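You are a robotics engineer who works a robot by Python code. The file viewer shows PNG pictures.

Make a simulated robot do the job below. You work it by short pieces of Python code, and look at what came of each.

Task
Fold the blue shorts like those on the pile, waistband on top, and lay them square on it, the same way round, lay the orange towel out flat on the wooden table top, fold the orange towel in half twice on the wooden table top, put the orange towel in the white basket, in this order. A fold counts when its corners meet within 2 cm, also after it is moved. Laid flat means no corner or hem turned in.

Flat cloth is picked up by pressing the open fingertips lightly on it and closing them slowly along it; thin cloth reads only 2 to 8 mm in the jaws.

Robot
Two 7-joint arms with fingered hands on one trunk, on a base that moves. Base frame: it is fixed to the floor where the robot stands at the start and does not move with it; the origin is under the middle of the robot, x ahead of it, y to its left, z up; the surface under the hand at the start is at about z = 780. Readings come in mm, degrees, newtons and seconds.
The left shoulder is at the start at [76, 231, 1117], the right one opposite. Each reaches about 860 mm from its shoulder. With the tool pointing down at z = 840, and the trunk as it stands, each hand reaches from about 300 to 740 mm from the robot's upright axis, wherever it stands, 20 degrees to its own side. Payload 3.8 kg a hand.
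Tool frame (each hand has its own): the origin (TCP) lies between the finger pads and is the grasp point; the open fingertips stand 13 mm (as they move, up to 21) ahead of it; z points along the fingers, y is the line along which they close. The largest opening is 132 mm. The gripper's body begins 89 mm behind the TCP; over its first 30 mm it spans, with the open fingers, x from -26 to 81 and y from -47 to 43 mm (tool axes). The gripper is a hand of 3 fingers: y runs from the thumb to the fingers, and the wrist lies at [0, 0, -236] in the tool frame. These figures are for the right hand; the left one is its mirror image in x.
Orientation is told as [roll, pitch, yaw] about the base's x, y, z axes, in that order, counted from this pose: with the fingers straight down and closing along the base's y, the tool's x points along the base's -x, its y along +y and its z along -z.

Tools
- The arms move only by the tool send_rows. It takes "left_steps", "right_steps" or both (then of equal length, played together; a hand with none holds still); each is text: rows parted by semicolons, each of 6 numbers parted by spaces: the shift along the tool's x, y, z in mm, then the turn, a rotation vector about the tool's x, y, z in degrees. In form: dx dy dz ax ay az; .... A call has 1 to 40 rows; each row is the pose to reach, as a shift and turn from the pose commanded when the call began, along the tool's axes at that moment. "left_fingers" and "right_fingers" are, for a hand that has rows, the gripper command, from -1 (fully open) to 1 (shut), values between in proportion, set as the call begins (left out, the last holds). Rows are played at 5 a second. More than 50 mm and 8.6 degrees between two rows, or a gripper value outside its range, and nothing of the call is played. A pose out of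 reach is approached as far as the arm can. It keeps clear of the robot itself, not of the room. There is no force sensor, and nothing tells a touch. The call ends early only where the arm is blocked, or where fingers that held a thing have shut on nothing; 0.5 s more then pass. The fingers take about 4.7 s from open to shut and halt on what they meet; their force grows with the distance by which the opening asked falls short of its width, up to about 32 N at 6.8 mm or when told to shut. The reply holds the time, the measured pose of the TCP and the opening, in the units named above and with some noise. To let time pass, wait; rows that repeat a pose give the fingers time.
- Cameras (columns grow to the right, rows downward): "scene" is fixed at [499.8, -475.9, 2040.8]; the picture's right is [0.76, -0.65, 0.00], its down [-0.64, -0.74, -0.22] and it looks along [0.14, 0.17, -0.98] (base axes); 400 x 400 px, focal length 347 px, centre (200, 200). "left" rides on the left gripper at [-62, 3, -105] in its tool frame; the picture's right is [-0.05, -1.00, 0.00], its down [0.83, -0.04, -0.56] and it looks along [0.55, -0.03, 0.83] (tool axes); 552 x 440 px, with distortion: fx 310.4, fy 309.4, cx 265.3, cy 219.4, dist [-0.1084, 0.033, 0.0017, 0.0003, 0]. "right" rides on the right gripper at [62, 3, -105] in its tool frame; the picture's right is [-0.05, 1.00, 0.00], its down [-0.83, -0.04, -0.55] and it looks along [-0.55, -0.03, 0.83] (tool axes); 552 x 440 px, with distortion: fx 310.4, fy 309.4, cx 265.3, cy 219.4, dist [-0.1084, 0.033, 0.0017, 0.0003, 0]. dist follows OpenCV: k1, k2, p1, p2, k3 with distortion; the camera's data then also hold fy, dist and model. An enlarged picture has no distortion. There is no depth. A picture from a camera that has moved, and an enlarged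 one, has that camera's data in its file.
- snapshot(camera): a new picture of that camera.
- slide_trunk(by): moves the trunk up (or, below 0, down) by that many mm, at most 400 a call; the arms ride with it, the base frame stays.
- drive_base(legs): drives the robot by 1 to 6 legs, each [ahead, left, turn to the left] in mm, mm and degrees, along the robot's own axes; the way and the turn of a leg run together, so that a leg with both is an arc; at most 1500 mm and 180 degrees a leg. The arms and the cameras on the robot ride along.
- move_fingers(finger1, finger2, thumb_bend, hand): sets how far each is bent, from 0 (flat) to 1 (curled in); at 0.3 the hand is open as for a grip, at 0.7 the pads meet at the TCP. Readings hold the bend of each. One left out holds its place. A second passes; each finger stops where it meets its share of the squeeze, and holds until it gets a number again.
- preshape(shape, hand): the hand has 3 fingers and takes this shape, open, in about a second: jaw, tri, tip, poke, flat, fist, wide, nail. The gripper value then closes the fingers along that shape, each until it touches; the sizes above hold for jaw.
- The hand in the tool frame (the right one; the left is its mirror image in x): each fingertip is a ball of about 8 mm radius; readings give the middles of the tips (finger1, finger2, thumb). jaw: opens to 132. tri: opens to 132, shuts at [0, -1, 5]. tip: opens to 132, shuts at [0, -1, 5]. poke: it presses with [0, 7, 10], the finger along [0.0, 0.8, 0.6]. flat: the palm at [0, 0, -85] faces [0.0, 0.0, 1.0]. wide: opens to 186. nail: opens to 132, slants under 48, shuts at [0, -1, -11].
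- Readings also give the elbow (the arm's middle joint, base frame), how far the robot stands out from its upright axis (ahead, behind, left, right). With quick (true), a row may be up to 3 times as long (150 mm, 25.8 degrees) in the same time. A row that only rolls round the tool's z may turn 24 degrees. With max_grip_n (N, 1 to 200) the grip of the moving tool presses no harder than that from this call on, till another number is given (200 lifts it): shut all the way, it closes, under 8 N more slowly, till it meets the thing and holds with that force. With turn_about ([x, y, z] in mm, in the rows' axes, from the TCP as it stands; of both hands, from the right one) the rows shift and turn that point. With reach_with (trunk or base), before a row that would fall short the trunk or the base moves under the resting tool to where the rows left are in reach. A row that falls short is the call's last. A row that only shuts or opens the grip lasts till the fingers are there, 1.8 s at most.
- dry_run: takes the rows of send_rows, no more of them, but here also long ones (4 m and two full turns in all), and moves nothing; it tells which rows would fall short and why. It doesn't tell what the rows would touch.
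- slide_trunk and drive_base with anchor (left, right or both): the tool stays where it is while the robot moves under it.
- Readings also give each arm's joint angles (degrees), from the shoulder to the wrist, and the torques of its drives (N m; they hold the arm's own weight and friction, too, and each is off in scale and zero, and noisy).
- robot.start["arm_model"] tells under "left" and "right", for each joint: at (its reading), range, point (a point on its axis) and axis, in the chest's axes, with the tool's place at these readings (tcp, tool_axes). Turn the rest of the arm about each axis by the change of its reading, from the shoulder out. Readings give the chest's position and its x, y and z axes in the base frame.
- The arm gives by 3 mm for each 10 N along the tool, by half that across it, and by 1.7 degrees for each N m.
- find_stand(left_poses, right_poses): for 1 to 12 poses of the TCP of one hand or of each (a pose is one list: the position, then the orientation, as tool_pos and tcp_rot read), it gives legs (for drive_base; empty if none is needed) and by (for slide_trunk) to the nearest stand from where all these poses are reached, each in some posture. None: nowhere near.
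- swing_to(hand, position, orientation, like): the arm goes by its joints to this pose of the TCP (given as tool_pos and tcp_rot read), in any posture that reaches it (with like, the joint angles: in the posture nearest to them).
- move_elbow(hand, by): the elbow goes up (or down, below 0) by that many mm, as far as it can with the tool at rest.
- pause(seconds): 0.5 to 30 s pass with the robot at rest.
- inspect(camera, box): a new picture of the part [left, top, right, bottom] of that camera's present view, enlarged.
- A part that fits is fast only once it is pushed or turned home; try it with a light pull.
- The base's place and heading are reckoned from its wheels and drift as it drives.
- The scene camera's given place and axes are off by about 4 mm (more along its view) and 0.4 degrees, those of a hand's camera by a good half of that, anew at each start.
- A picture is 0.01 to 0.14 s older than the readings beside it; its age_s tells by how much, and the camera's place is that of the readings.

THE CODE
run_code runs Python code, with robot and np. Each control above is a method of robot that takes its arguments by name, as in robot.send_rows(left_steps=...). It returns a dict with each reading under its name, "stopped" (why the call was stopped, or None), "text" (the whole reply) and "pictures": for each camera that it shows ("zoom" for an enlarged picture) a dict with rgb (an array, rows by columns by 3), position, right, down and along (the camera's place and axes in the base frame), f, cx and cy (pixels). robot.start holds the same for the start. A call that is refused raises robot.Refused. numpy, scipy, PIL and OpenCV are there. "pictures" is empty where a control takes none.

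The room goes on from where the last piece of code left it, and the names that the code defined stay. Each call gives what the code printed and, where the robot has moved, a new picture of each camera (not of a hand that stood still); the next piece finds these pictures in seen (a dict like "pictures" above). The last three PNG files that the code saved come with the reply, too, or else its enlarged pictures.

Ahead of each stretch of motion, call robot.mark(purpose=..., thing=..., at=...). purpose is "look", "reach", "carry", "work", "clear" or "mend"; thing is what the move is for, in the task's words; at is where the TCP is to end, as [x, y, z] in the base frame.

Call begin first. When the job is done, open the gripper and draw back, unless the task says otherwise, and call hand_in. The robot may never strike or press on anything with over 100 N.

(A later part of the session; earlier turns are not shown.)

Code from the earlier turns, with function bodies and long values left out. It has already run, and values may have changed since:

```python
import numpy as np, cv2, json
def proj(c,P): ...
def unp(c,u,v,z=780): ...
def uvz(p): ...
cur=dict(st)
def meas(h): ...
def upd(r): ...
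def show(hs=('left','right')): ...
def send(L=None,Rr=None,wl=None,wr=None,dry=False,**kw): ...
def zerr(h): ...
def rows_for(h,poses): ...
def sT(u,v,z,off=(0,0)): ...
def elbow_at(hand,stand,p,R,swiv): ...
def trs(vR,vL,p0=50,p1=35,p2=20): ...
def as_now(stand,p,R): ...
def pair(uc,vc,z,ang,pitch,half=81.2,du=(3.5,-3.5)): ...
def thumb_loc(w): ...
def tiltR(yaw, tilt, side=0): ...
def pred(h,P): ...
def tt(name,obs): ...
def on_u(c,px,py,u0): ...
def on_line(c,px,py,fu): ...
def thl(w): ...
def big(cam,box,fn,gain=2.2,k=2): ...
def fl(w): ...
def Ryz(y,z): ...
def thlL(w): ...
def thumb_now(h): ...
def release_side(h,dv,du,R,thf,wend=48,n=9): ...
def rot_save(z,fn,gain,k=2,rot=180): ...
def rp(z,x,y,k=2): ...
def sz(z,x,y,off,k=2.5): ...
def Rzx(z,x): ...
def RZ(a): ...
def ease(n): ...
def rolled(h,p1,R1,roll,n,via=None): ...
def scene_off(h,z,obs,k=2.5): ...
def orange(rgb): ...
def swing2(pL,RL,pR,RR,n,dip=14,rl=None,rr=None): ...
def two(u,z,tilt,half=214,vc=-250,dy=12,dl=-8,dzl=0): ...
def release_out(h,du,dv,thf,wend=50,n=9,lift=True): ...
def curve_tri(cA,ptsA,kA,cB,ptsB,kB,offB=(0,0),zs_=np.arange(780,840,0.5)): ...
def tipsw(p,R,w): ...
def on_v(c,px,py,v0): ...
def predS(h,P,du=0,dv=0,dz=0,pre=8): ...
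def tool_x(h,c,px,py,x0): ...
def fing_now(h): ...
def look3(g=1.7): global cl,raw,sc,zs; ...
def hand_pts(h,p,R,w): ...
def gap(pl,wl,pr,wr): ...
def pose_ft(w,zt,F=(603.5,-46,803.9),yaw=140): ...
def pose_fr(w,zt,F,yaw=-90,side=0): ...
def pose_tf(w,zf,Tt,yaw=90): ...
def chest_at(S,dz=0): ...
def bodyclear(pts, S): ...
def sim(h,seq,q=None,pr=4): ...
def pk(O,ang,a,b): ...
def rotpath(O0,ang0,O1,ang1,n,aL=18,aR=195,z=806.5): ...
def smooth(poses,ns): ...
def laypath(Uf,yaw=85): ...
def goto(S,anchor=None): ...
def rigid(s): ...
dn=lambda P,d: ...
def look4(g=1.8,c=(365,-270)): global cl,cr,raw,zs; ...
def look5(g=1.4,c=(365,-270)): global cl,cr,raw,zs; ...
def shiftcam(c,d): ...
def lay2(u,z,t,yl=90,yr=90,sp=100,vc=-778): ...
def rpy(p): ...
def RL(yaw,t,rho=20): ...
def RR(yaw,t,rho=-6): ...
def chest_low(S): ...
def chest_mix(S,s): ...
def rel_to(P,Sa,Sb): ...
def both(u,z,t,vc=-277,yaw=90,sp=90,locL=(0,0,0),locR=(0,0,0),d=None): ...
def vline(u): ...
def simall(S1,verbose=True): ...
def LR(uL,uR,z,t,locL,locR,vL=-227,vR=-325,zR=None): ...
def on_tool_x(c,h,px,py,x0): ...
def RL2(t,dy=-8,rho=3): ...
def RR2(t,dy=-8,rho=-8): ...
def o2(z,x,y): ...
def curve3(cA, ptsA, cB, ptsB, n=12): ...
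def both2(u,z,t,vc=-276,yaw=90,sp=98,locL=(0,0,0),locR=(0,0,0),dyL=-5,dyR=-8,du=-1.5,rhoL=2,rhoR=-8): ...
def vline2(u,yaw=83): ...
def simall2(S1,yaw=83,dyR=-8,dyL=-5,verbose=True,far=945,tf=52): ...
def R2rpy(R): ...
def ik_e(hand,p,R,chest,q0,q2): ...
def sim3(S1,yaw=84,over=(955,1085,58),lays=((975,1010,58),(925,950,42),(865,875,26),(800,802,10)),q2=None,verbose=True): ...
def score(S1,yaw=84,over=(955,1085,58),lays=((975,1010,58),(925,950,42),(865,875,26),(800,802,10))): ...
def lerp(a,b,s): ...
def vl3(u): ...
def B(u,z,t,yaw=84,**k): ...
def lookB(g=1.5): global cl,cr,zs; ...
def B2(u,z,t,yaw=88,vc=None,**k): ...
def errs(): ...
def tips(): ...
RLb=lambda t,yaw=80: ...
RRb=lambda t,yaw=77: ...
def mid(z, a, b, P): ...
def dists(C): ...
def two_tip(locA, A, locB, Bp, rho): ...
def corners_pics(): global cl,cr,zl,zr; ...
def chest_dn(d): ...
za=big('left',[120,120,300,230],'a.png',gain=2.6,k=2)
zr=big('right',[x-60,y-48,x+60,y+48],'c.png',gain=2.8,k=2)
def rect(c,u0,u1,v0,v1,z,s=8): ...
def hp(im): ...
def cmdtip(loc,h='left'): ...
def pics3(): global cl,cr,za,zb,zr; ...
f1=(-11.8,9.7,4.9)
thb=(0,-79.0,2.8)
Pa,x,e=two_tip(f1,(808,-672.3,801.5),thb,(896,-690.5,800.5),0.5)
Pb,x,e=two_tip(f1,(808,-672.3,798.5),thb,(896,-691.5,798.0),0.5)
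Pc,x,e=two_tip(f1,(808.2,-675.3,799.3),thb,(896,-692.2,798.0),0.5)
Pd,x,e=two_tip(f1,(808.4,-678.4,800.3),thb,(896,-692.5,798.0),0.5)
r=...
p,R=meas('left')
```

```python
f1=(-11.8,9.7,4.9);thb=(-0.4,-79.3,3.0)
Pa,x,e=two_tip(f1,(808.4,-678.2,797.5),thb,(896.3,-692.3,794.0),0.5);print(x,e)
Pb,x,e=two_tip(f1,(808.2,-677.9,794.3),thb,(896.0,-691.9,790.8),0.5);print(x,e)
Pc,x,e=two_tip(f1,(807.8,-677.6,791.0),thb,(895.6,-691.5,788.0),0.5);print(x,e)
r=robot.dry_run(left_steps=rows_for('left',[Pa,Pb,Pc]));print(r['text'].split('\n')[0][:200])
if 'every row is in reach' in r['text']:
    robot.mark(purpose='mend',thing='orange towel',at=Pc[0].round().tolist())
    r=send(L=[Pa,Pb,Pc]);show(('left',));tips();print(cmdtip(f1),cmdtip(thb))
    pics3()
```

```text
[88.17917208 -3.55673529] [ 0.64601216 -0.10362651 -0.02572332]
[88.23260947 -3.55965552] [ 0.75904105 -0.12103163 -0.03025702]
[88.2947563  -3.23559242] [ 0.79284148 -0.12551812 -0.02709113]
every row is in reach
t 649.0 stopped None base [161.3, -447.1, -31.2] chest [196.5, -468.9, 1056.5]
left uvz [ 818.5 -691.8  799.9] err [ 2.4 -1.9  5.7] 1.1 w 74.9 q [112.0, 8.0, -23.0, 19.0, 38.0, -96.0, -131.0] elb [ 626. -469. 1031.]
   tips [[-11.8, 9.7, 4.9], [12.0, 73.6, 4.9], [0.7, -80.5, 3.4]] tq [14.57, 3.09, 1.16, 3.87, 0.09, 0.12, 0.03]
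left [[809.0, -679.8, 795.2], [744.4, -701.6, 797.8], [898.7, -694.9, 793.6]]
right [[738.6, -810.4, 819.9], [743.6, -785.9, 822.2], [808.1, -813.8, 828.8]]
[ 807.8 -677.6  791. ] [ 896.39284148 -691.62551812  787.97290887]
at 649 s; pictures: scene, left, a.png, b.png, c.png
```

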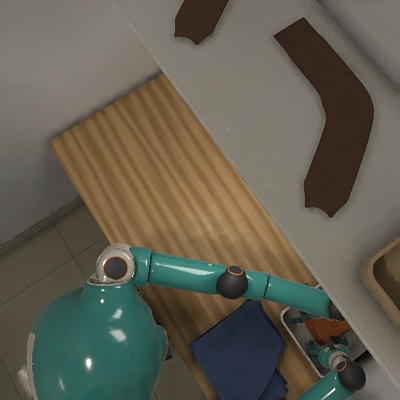

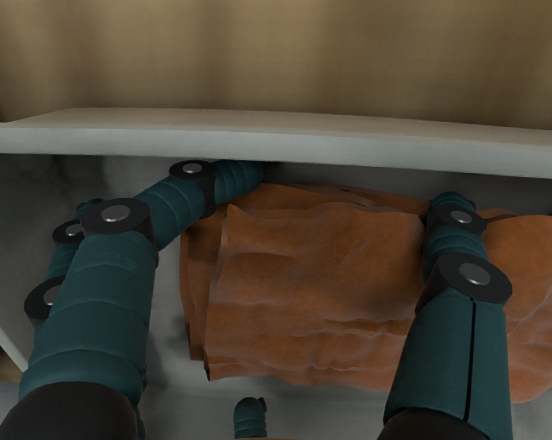

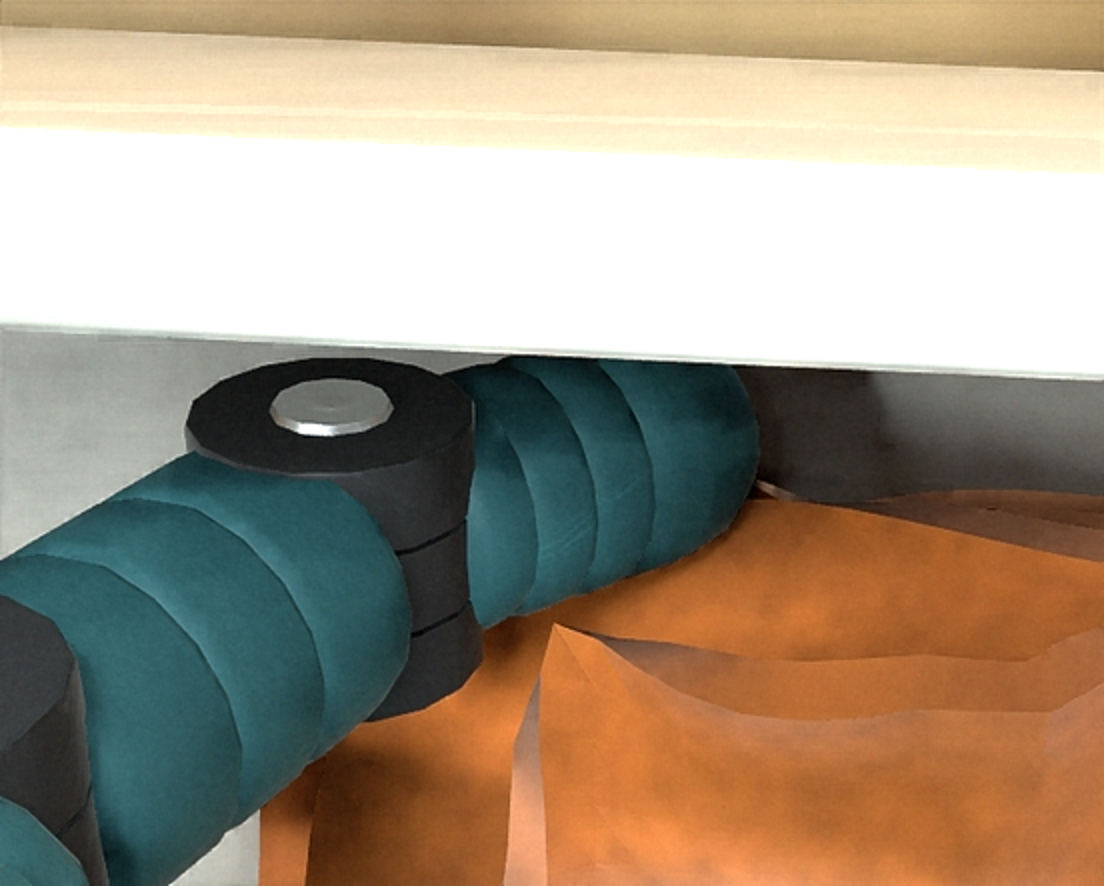

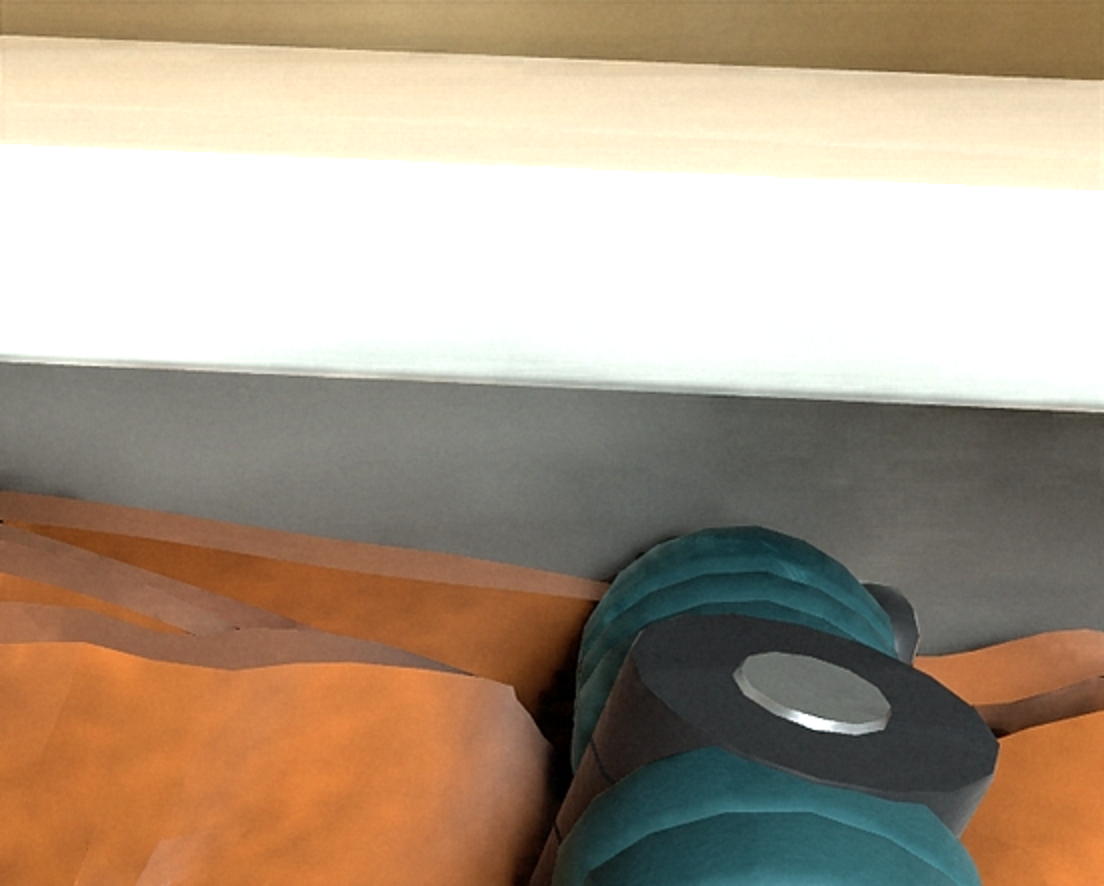

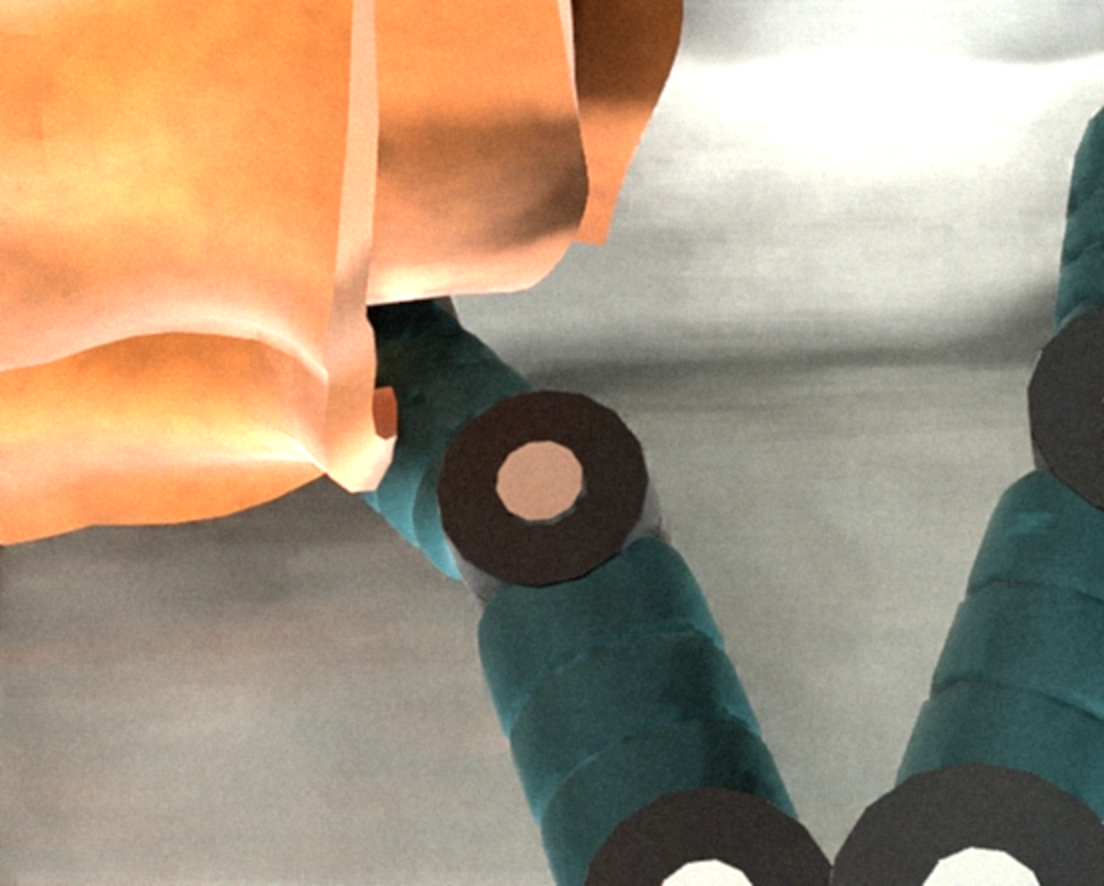

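```python
robot.mark(purpose='mend',thing='orange towel',at=Pc[0].round().tolist())
r=upd(robot.move_fingers(finger1=0.59,hand='left'));print(r['stopped']);show(('left',));tips();print(cur['left_bend'])
pics3()
```

```text
None
t 650.2 stopped None base [161.4, -447.2, -31.2] chest [196.6, -468.9, 1056.4]
left uvz [ 818.9 -691.9  799.7] err [ 2.8 -2.1  5.5] 1.2 w 89.6 q [112.0, 8.0, -23.0, 19.0, 38.0, -96.0, -131.0] elb [ 626. -469. 1031.]
   tips [[-11.9, 24.2, 5.0], [12.0, 73.6, 4.9], [0.7, -80.5, 3.4]] tq [15.25, 2.33, 0.98, 3.91, 0.13, 0.01, 0.0]
left [[794.9, -679.4, 795.4], [744.8, -701.8, 797.5], [899.2, -695.1, 793.5]]
right [[738.7, -810.3, 820.1], [743.7, -785.9, 822.4], [808.2, -813.8, 829.0]]
[0.6, 0.3, 0.28]
at 650 s; pictures: scene, left, a.png, b.png, c.png
```

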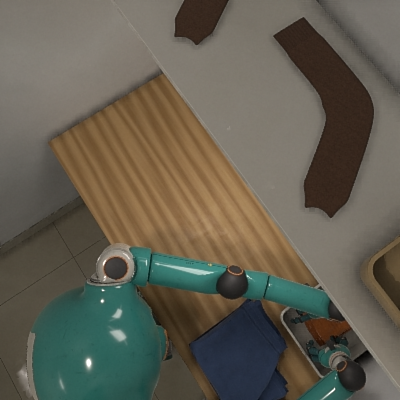

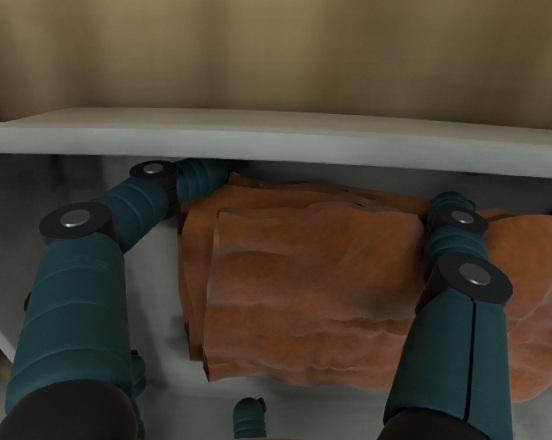

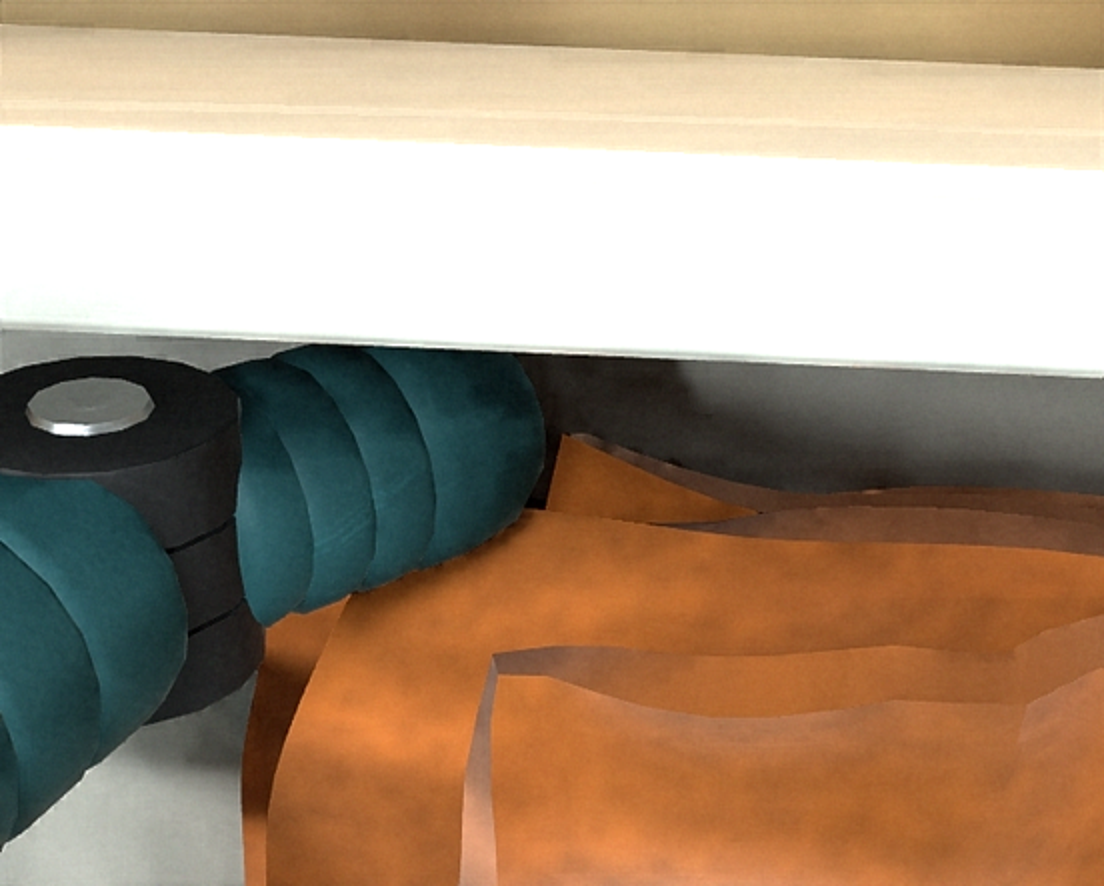

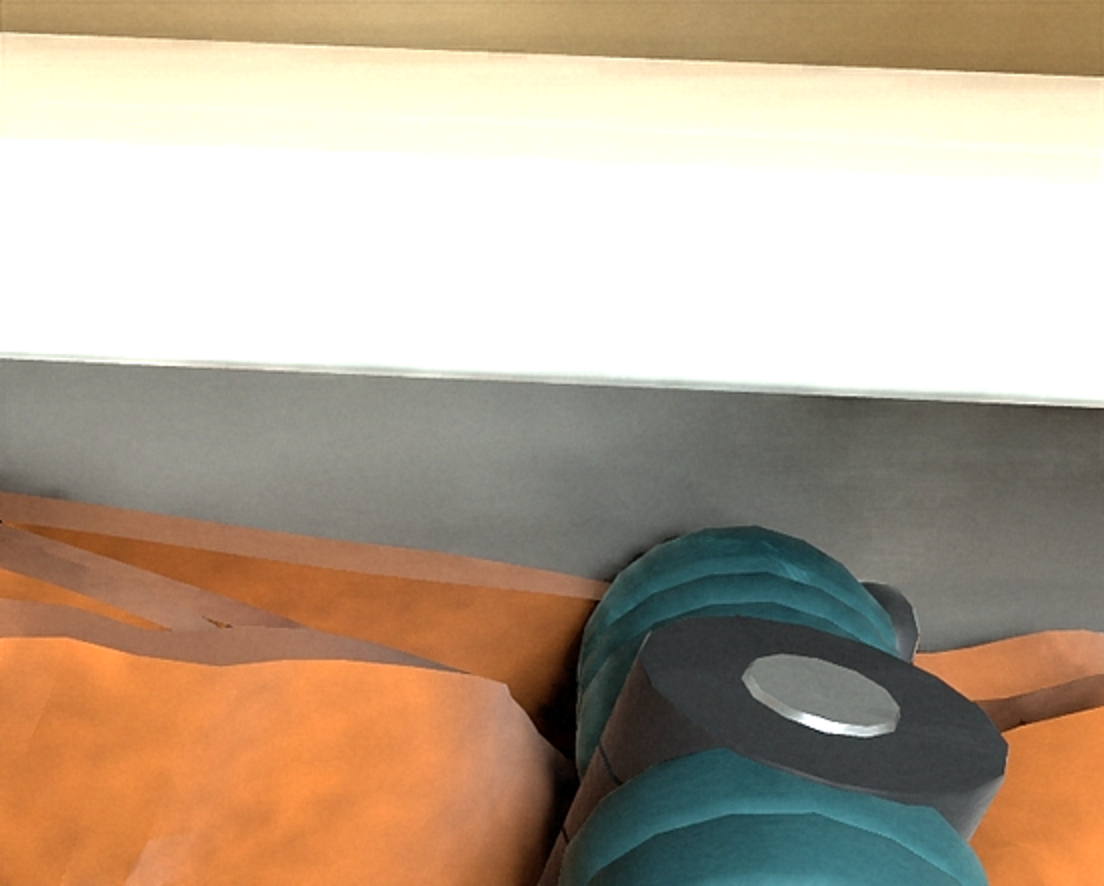

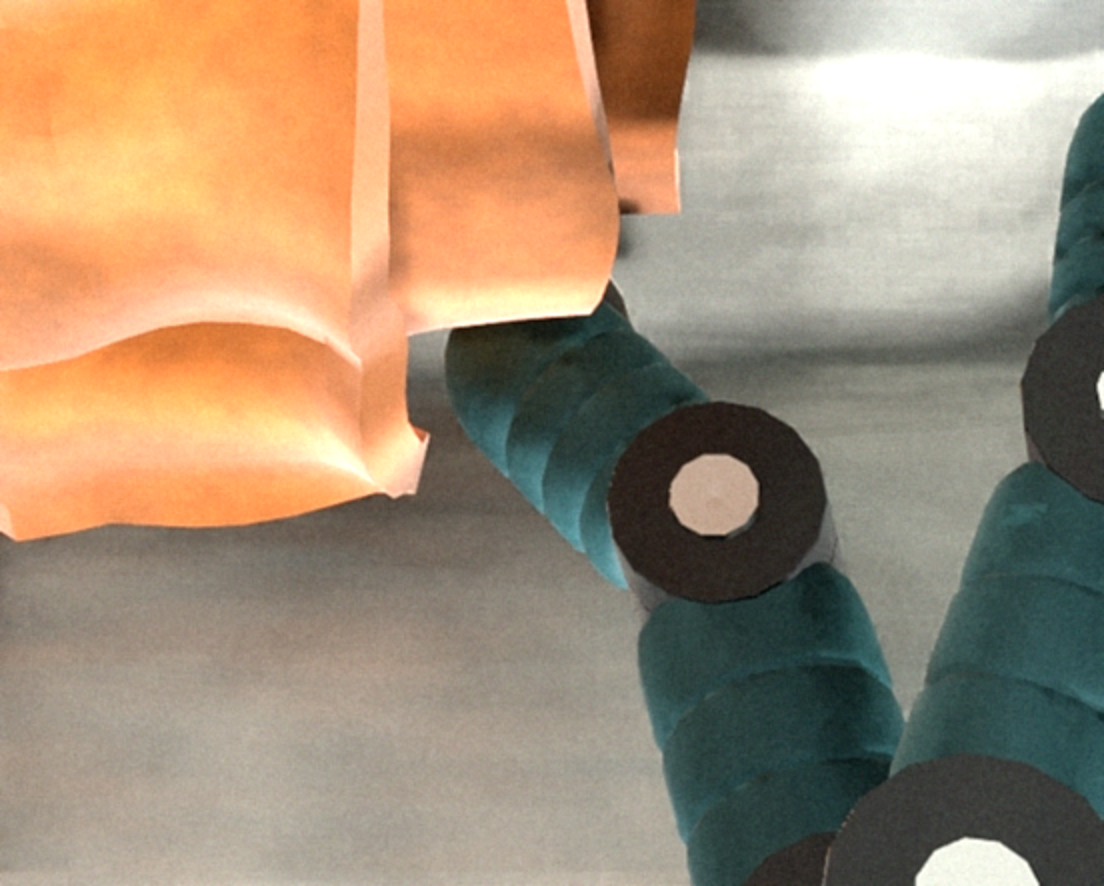

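```python
for z in (786,788,790,792):print('L2',z,[uvz(unp(za,x/2,y/2,z)).round(1).tolist() for x,y in [(563,435),(650,474),(755,513),(546,510)]])
for z in (792,794,797):print('L3 edge top',z,[uvz(unp(za,x/2,y/2,z)).round(1).tolist() for x,y in [(525,509),(640,523),(750,538)]])
print('L1',uvz(unp(zr,679/2,212/2,784)).round(1), 'L1 edge',[uvz(unp(za,x/2,y/2,782)).round(1).tolist() for x,y in [(870,490),(1000,488)]])
for z in (788,791,794,797): print('L3',z,uvz(unp(zr,592/2,315/2,z)).round(1),uvz(unp(zr,410/2,335/2,z)).round(1))
tt('L4',[o2(za,495,665),o2(zr,400,497)])
z2=big('left',[205,160,285,210],'a.png',gain=5,k=2)
```

```text
L2 786 [[803.0, -685.8, 786.0], [809.0, -688.6, 786.0], [816.5, -691.4, 786.0], [801.5, -691.7, 786.0]]
L2 788 [[803.3, -684.8, 788.0], [809.2, -687.6, 788.0], [816.6, -690.3, 788.0], [801.9, -690.7, 788.0]]
L2 790 [[803.6, -683.8, 790.0], [809.4, -686.5, 790.0], [816.6, -689.2, 790.0], [802.2, -689.6, 790.0]]
L2 792 [[803.9, -682.9, 792.0], [809.6, -685.5, 792.0], [816.7, -688.2, 792.0], [802.5, -688.5, 792.0]]
L3 edge top 792 [[801.1, -688.5, 792.0], [808.9, -689.3, 792.0], [816.4, -690.1, 792.0]]
L3 edge top 794 [[801.4, -687.4, 794.0], [809.1, -688.2, 794.0], [816.5, -689.0, 794.0]]
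L3 edge top 797 [[801.9, -685.8, 797.0], [809.4, -686.5, 797.0], [816.6, -687.4, 797.0]]
L1 [ 779.1 -688.4  784. ] L1 edge [[824.7, -691.3, 782.0], [834.1, -690.7, 782.0]]
L3 788 [ 788.1 -680.6  788. ] [ 804.3 -679.7  788. ]
L3 791 [ 787.1 -684.9  791. ] [ 803.  -684.1  791. ]
L3 794 [ 786.1 -689.3  794. ] [ 801.7 -688.5  794. ]
L3 797 [ 785.1 -693.6  797. ] [ 800.3 -692.8  797. ]
L4 [ 801.4 -689.7  809.6] [0.3 0.3]
at 650 s; pictures: a.png
```

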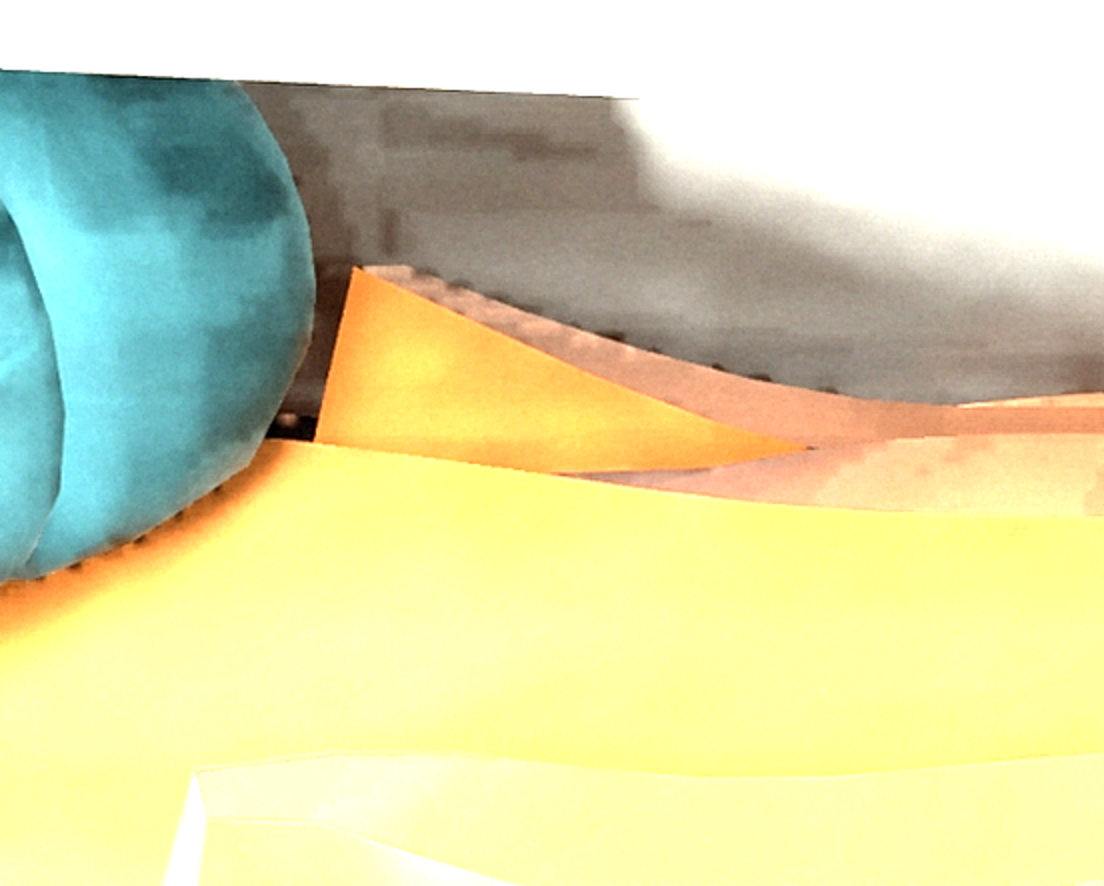

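```python
f1=(-11.9,25.0,5.0);thb=(0.4,-80.3,3.3)
th0=cmdtip(thb);print(th0,cmdtip(f1))
A=(th0[0]+0.3,th0[1]-0.5,789.5)
Pa,x,e=two_tip(thb,A,f1,(793,-675.0,793.0),0.8);print(x,e)
Pb,x,e=two_tip(thb,A,f1,(793,-673.5,798.0),1.2);print(x,e)
r=robot.dry_run(left_steps=rows_for('left',[Pa,Pb]));print(r['text'].split('\n')[0][:200])
if 'every row is in reach' in r['text']:
    robot.mark(purpose='mend',thing='orange towel',at=Pb[0].round().tolist())
    r=send(L=[Pa,Pb]);show(('left',));tips()
    pics3()
```

```text
[ 897.35039152 -692.45696834  787.62392687] [ 792.52841375 -677.04618356  791.76285043]
[86.9151109  -2.91898932] [ 0.20482584 -0.03514608 -0.00685003]
[86.12964358 -5.66137338] [ 0.73801243 -0.13721392 -0.05994315]
every row is in reach
t 651.0 stopped None base [161.4, -447.2, -31.2] chest [196.9, -469.2, 1056.4]
left uvz [ 819.4 -688.9  802.2] err [ 2.5 -1.5  2.7] 2.2 w 91.5 q [114.0, 8.0, -22.0, 14.0, 39.0, -95.0, -135.0] elb [ 624. -473. 1044.]
   tips [[-12.3, 26.0, 4.7], [12.0, 73.6, 4.9], [0.7, -80.5, 3.4]] tq [17.13, 2.23, 1.5, 3.76, 0.17, -0.47, 0.1]
left [[794.0, -675.1, 798.9], [745.1, -696.5, 802.0], [899.4, -694.5, 793.9]]
right [[739.0, -810.6, 819.9], [744.0, -786.2, 822.2], [808.5, -814.0, 828.8]]
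at 651 s; pictures: scene, left, a.png, b.png, c.png
```

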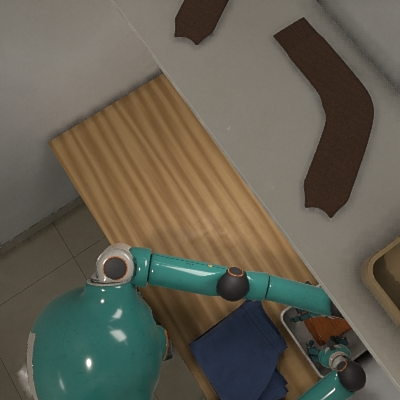

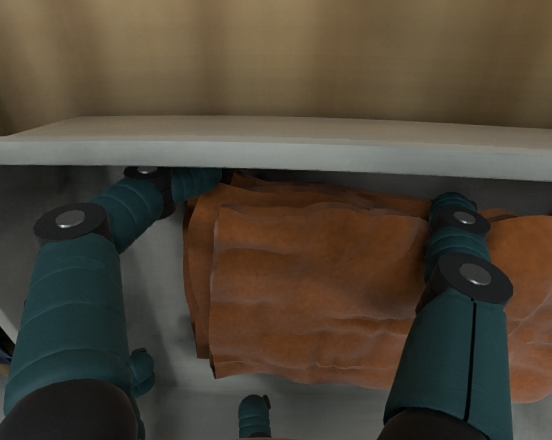

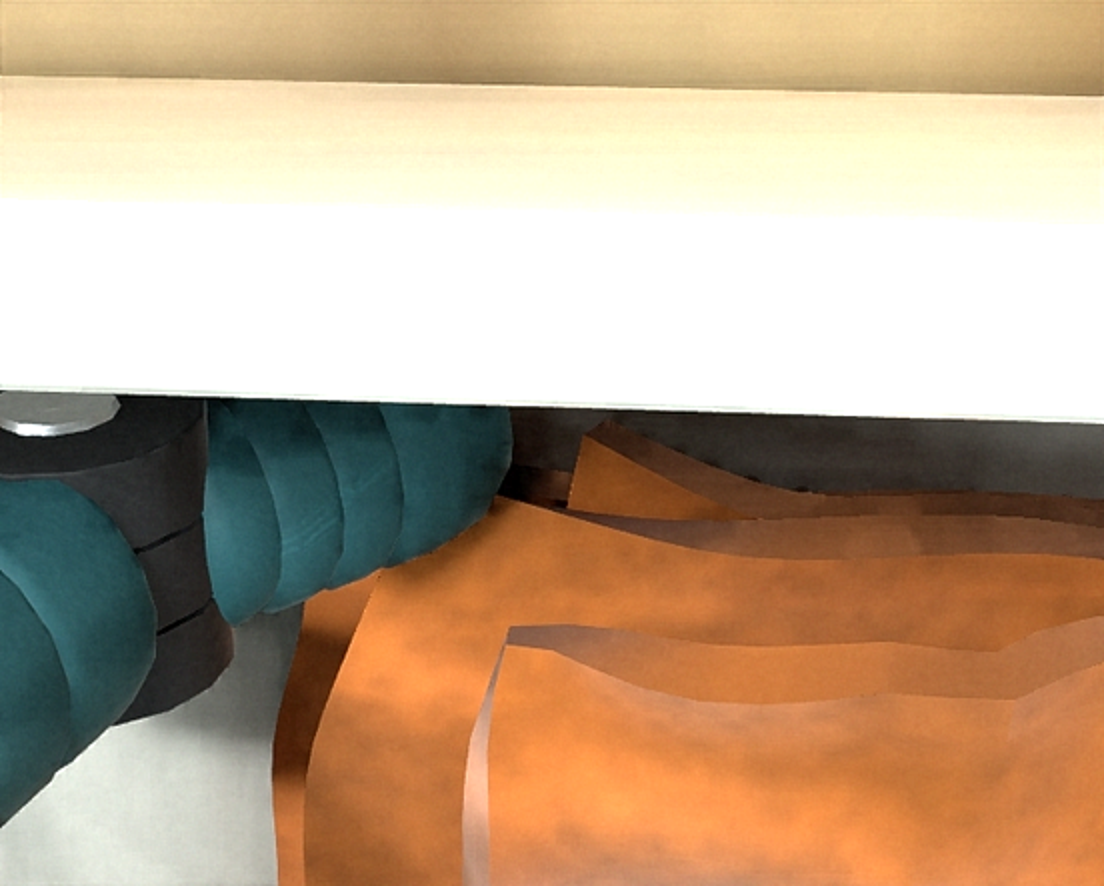

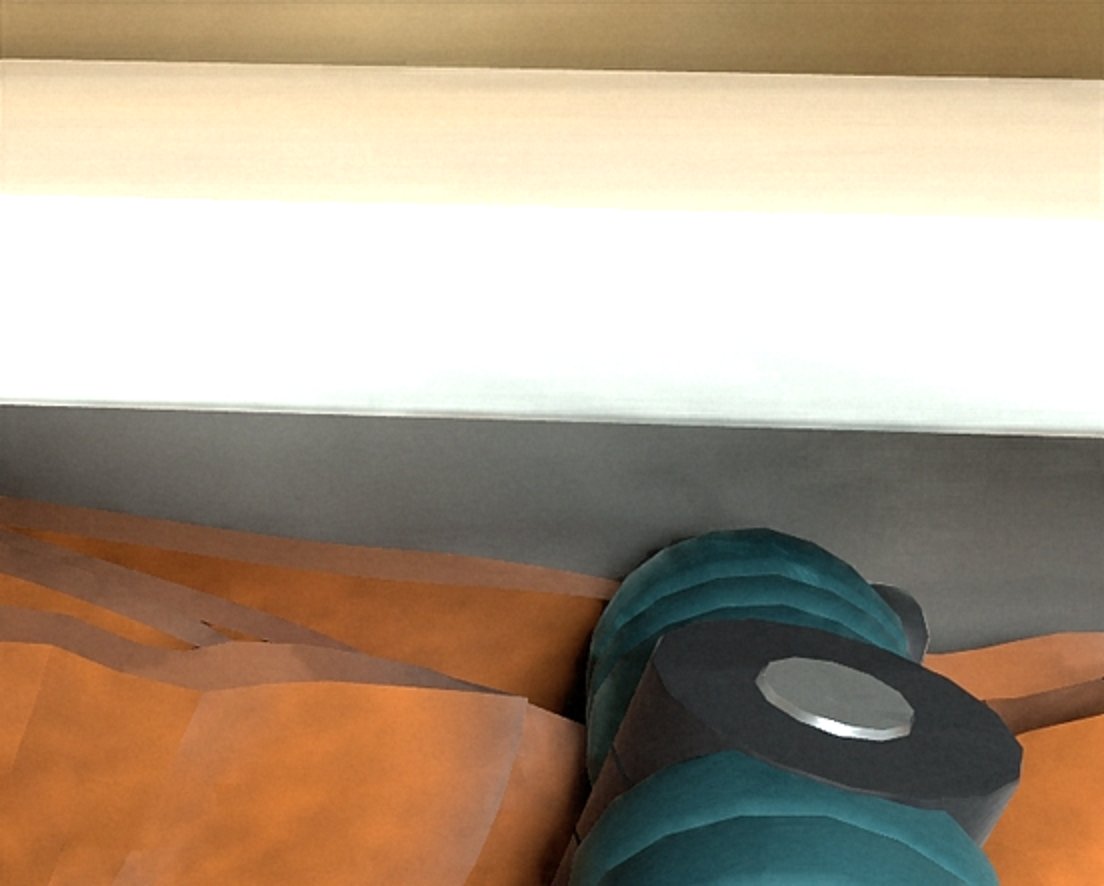

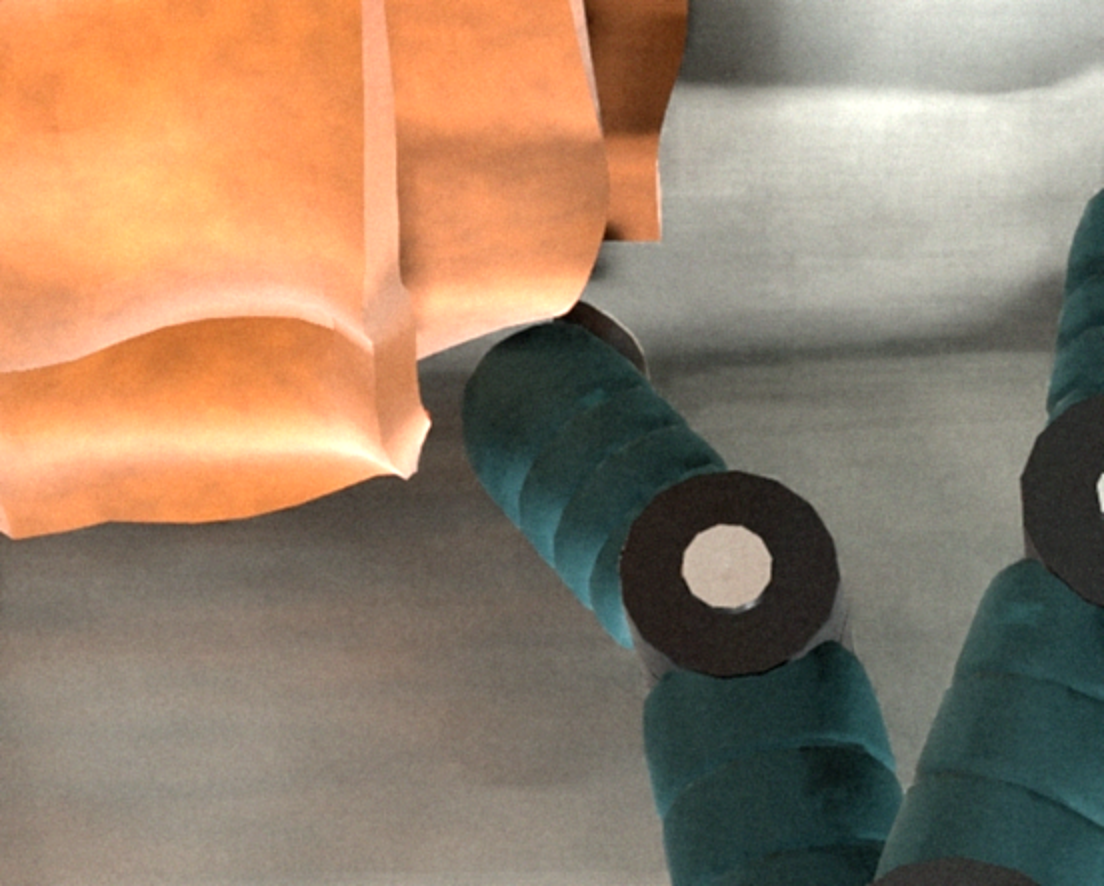

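```python
for z in (786,788,790):print('L2',z,[uvz(unp(za,x/2,y/2,z)).round(1).tolist() for x,y in [(584,436),(660,478),(735,517),(568,507)]])
for z in (790,792,794,797):print('L3 edge top',z,[uvz(unp(za,x/2,y/2,z)).round(1).tolist() for x,y in [(497,496),(600,525),(700,552)]])
print('L1',uvz(unp(zr,660/2,240/2,784)).round(1), 'L1 edge',[uvz(unp(za,x/2,y/2,782)).round(1).tolist() for x,y in [(520,466),(570,474)]])
curve3(za,[(497,496),(550,510),(585,520)],zr,[(575,305),(555,320),(500,333),(420,358)])
tt('L4',[o2(za,508,636),o2(zr,408,477)])
```

```text
L2 786 [[804.6, -683.5, 786.0], [809.9, -686.7, 786.0], [815.2, -689.8, 786.0], [803.0, -689.3, 786.0]]
L2 788 [[804.9, -682.5, 788.0], [810.1, -685.7, 788.0], [815.4, -688.7, 788.0], [803.4, -688.2, 788.0]]
L2 790 [[805.3, -681.6, 790.0], [810.4, -684.7, 790.0], [815.6, -687.6, 790.0], [803.8, -687.1, 790.0]]
L3 edge top 790 [[798.8, -686.4, 790.0], [806.0, -688.5, 790.0], [813.0, -690.5, 790.0]]
L3 edge top 792 [[799.2, -685.3, 792.0], [806.3, -687.4, 792.0], [813.2, -689.3, 792.0]]
L3 edge top 794 [[799.7, -684.2, 794.0], [806.7, -686.3, 794.0], [813.5, -688.2, 794.0]]
L3 edge top 797 [[800.4, -682.6, 797.0], [807.2, -684.6, 797.0], [813.8, -686.5, 797.0]]
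L1 [ 781.1 -684.   784. ] L1 edge [[798.9, -688.1, 782.0], [802.6, -688.6, 782.0]]
(497, 496) [([800.0, -684.0, 794.0], [440.0, 352.0], np.float64(0.0))]
(550, 510) [([802.0, -685.0, 794.0], [420.0, 358.0], np.float64(1.0))]
(585, 520) [([804.0, -685.0, 794.0], [420.0, 358.0], np.float64(2.2))]
L4 [ 801.7 -687.2  806.7] [0.8 0.8]
at 651 s; pictures: none, as the robot has not moved
```

```python
robot.mark(purpose='mend',thing='orange towel',at=Pb[0].round().tolist())
r=upd(robot.move_fingers(finger1=0.665,hand='left'));print(r['stopped']);show(('left',));tips();print(cur['left_bend'])
pics3()
```

```text
None
t 651.9 stopped None base [161.4, -447.2, -31.2] chest [196.9, -469.2, 1056.4]
left uvz [ 819.  -688.8  802.2] err [ 2.1 -1.5  2.7] 2.1 w 82.7 q [114.0, 8.0, -22.0, 13.0, 40.0, -95.0, -135.0] elb [ 624. -473. 1044.]
   tips [[-11.7, 17.6, 5.8], [12.0, 73.6, 4.9], [-1.0, -79.9, 2.0]] tq [16.33, 3.5, 1.05, 3.75, 0.12, -0.34, 0.05]
left [[801.8, -676.2, 797.3], [744.7, -696.4, 802.2], [898.6, -692.7, 795.2]]
right [[739.0, -810.5, 819.9], [744.0, -786.1, 822.2], [808.5, -813.9, 828.8]]
[0.65, 0.3, 0.27]
at 652 s; pictures: scene, left, a.png, b.png, c.png
```

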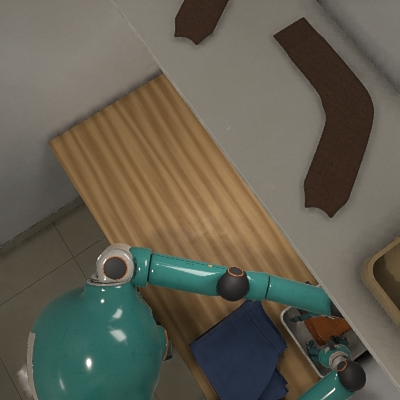

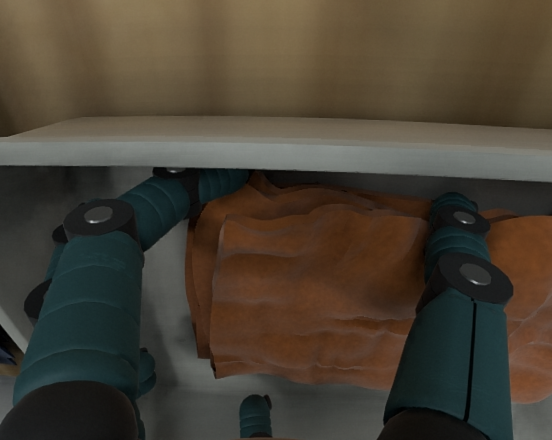

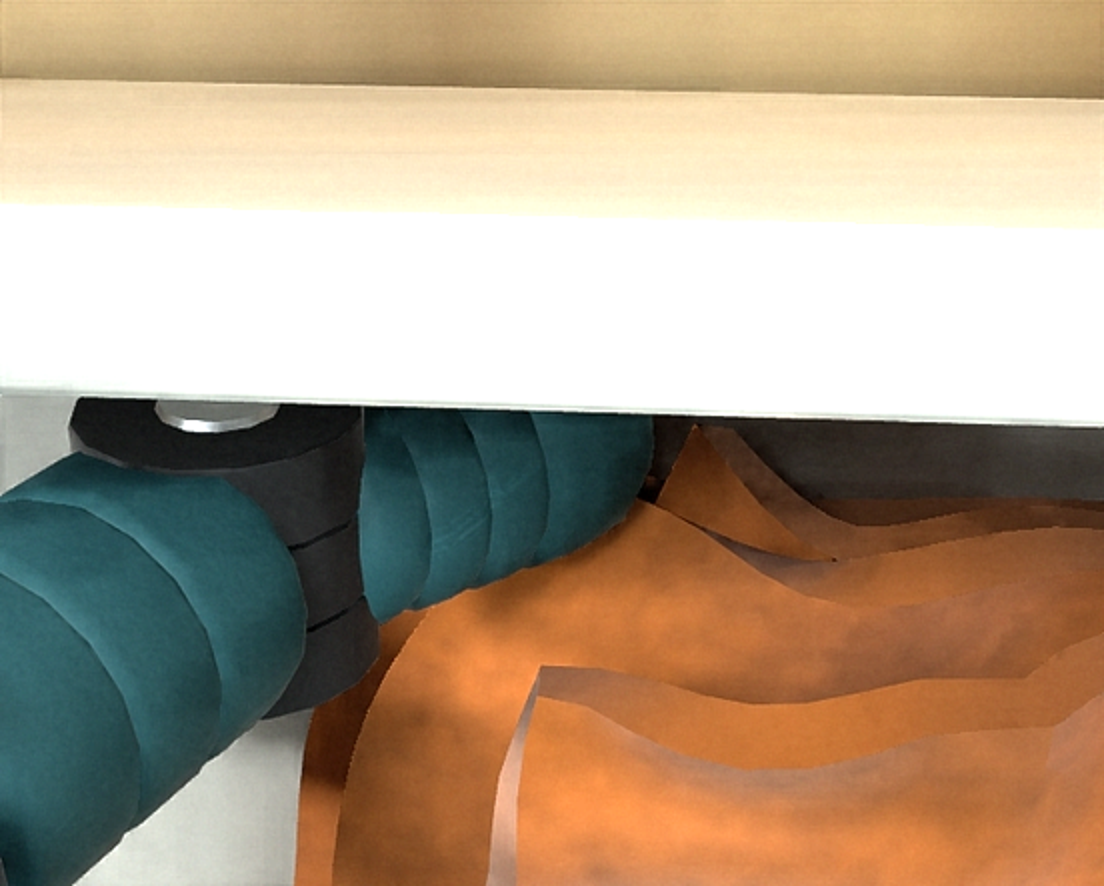

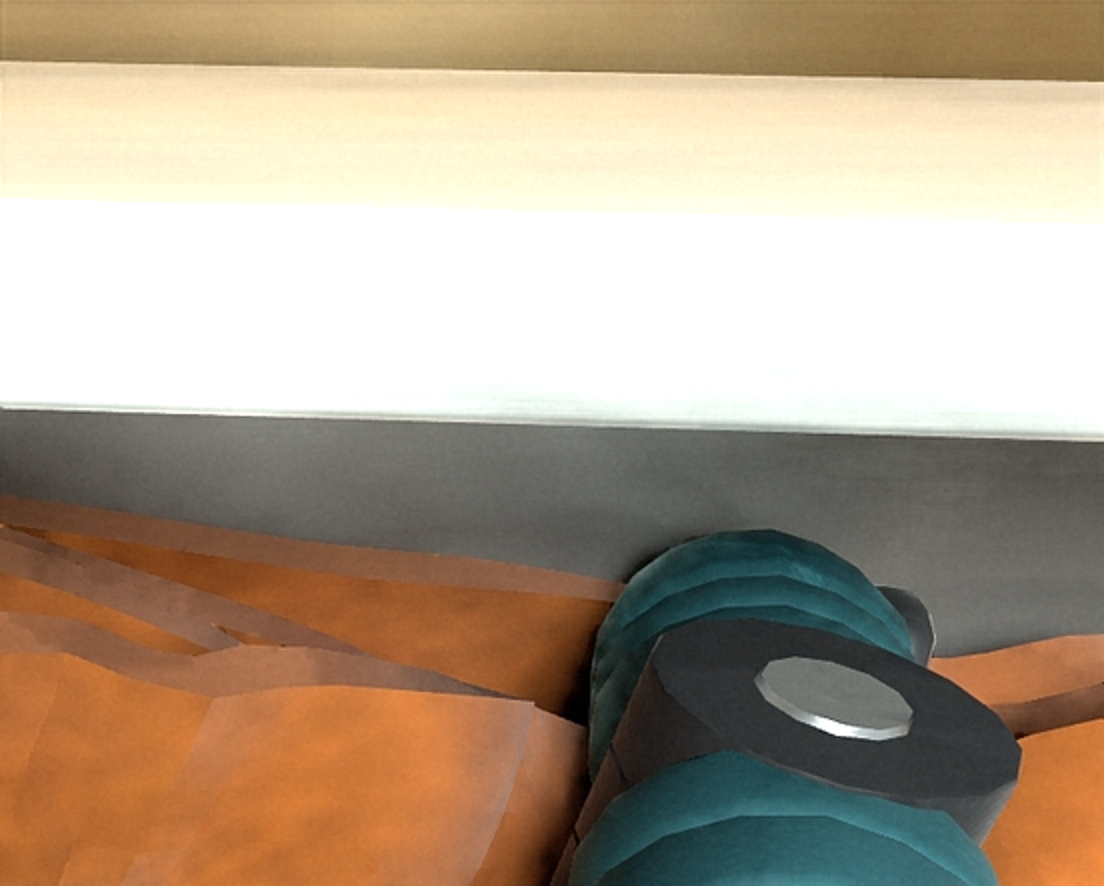

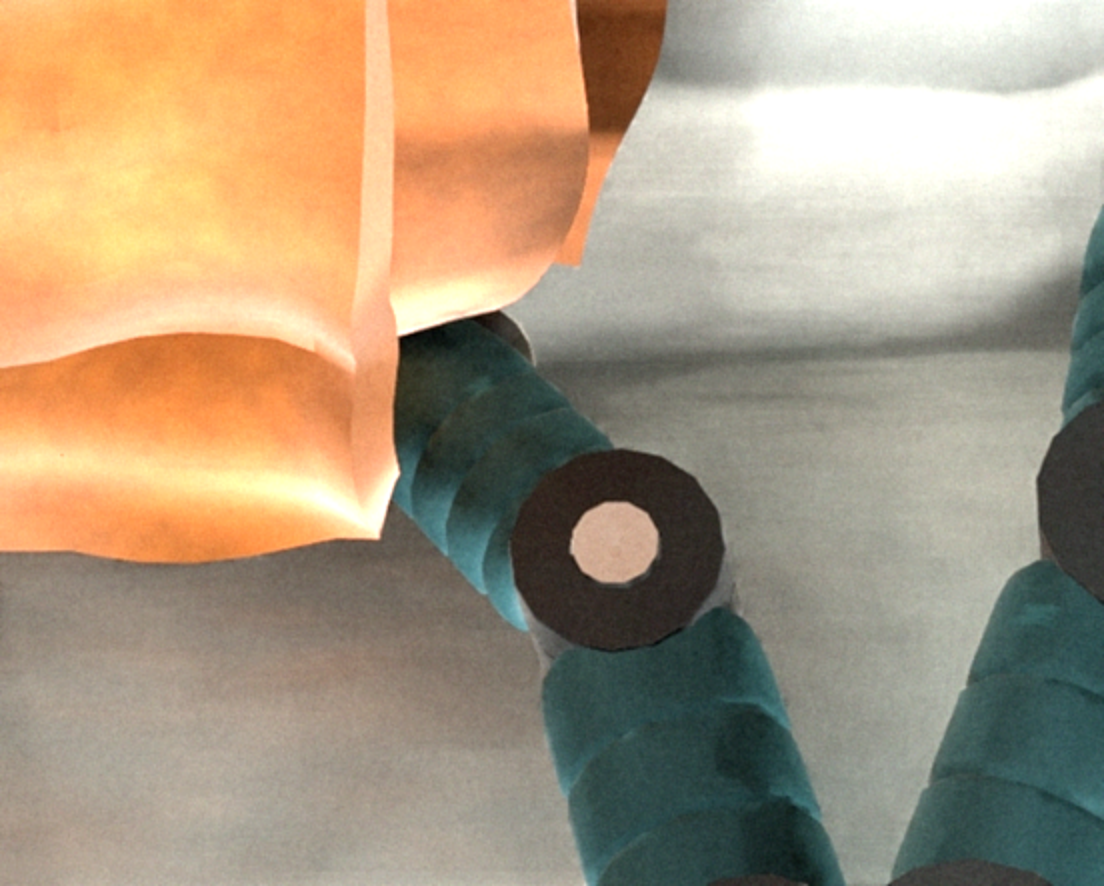

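```python
f1=(-11.8,15.5,5.3);thb=(0,-80.3,2.8)
Pa,x,e=two_tip(f1,(803,-673.8,802.0),thb,(897.5,-692.5,799.0),0.8);print(x,e)
Pb,x,e=two_tip(f1,(804,-673.3,806.0),thb,(898,-690.5,805.0),0.0);print(x,e)
r=robot.dry_run(left_steps=rows_for('left',[Pa,Pb]));print(r['text'].split('\n')[0][:200])
if 'every row is in reach' in r['text']:
    robot.mark(purpose='mend',thing='orange towel',at=Pb[0].round().tolist())
    r=send(L=[Pa,Pb]);show(('left',));tips();print(cur['left_bend'])
    pics3()
```

```text
[85.80813936 -3.39030144] [ 0.17375434 -0.03438313 -0.00551607]
[86.65076079 -2.09893556] [ 0.97423388 -0.178264   -0.01036603]
every row is in reach
t 652.9 stopped None base [161.3, -447.2, -31.2] chest [197.0, -469.6, 1056.0]
left uvz [ 817.9 -685.9  809.9] err [0.2 0.3 0.4] 1.4 w 78.7 q [109.0, 12.0, -29.0, 29.0, 43.0, -101.0, -128.0] elb [ 637. -454. 1015.]
   tips [[-12.0, 15.0, 4.5], [12.0, 73.6, 4.9], [0.1, -78.2, 3.2]] tq [19.61, 3.21, 2.59, 4.62, 0.07, -0.06, -0.02]
left [[803.6, -673.0, 805.7], [743.7, -693.5, 805.9], [895.9, -690.6, 805.6]]
right [[739.1, -810.7, 820.2], [744.1, -786.3, 822.5], [808.6, -814.1, 829.1]]
[0.66, 0.3, 0.29]
at 653 s; pictures: scene, left, a.png, b.png, c.png
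```

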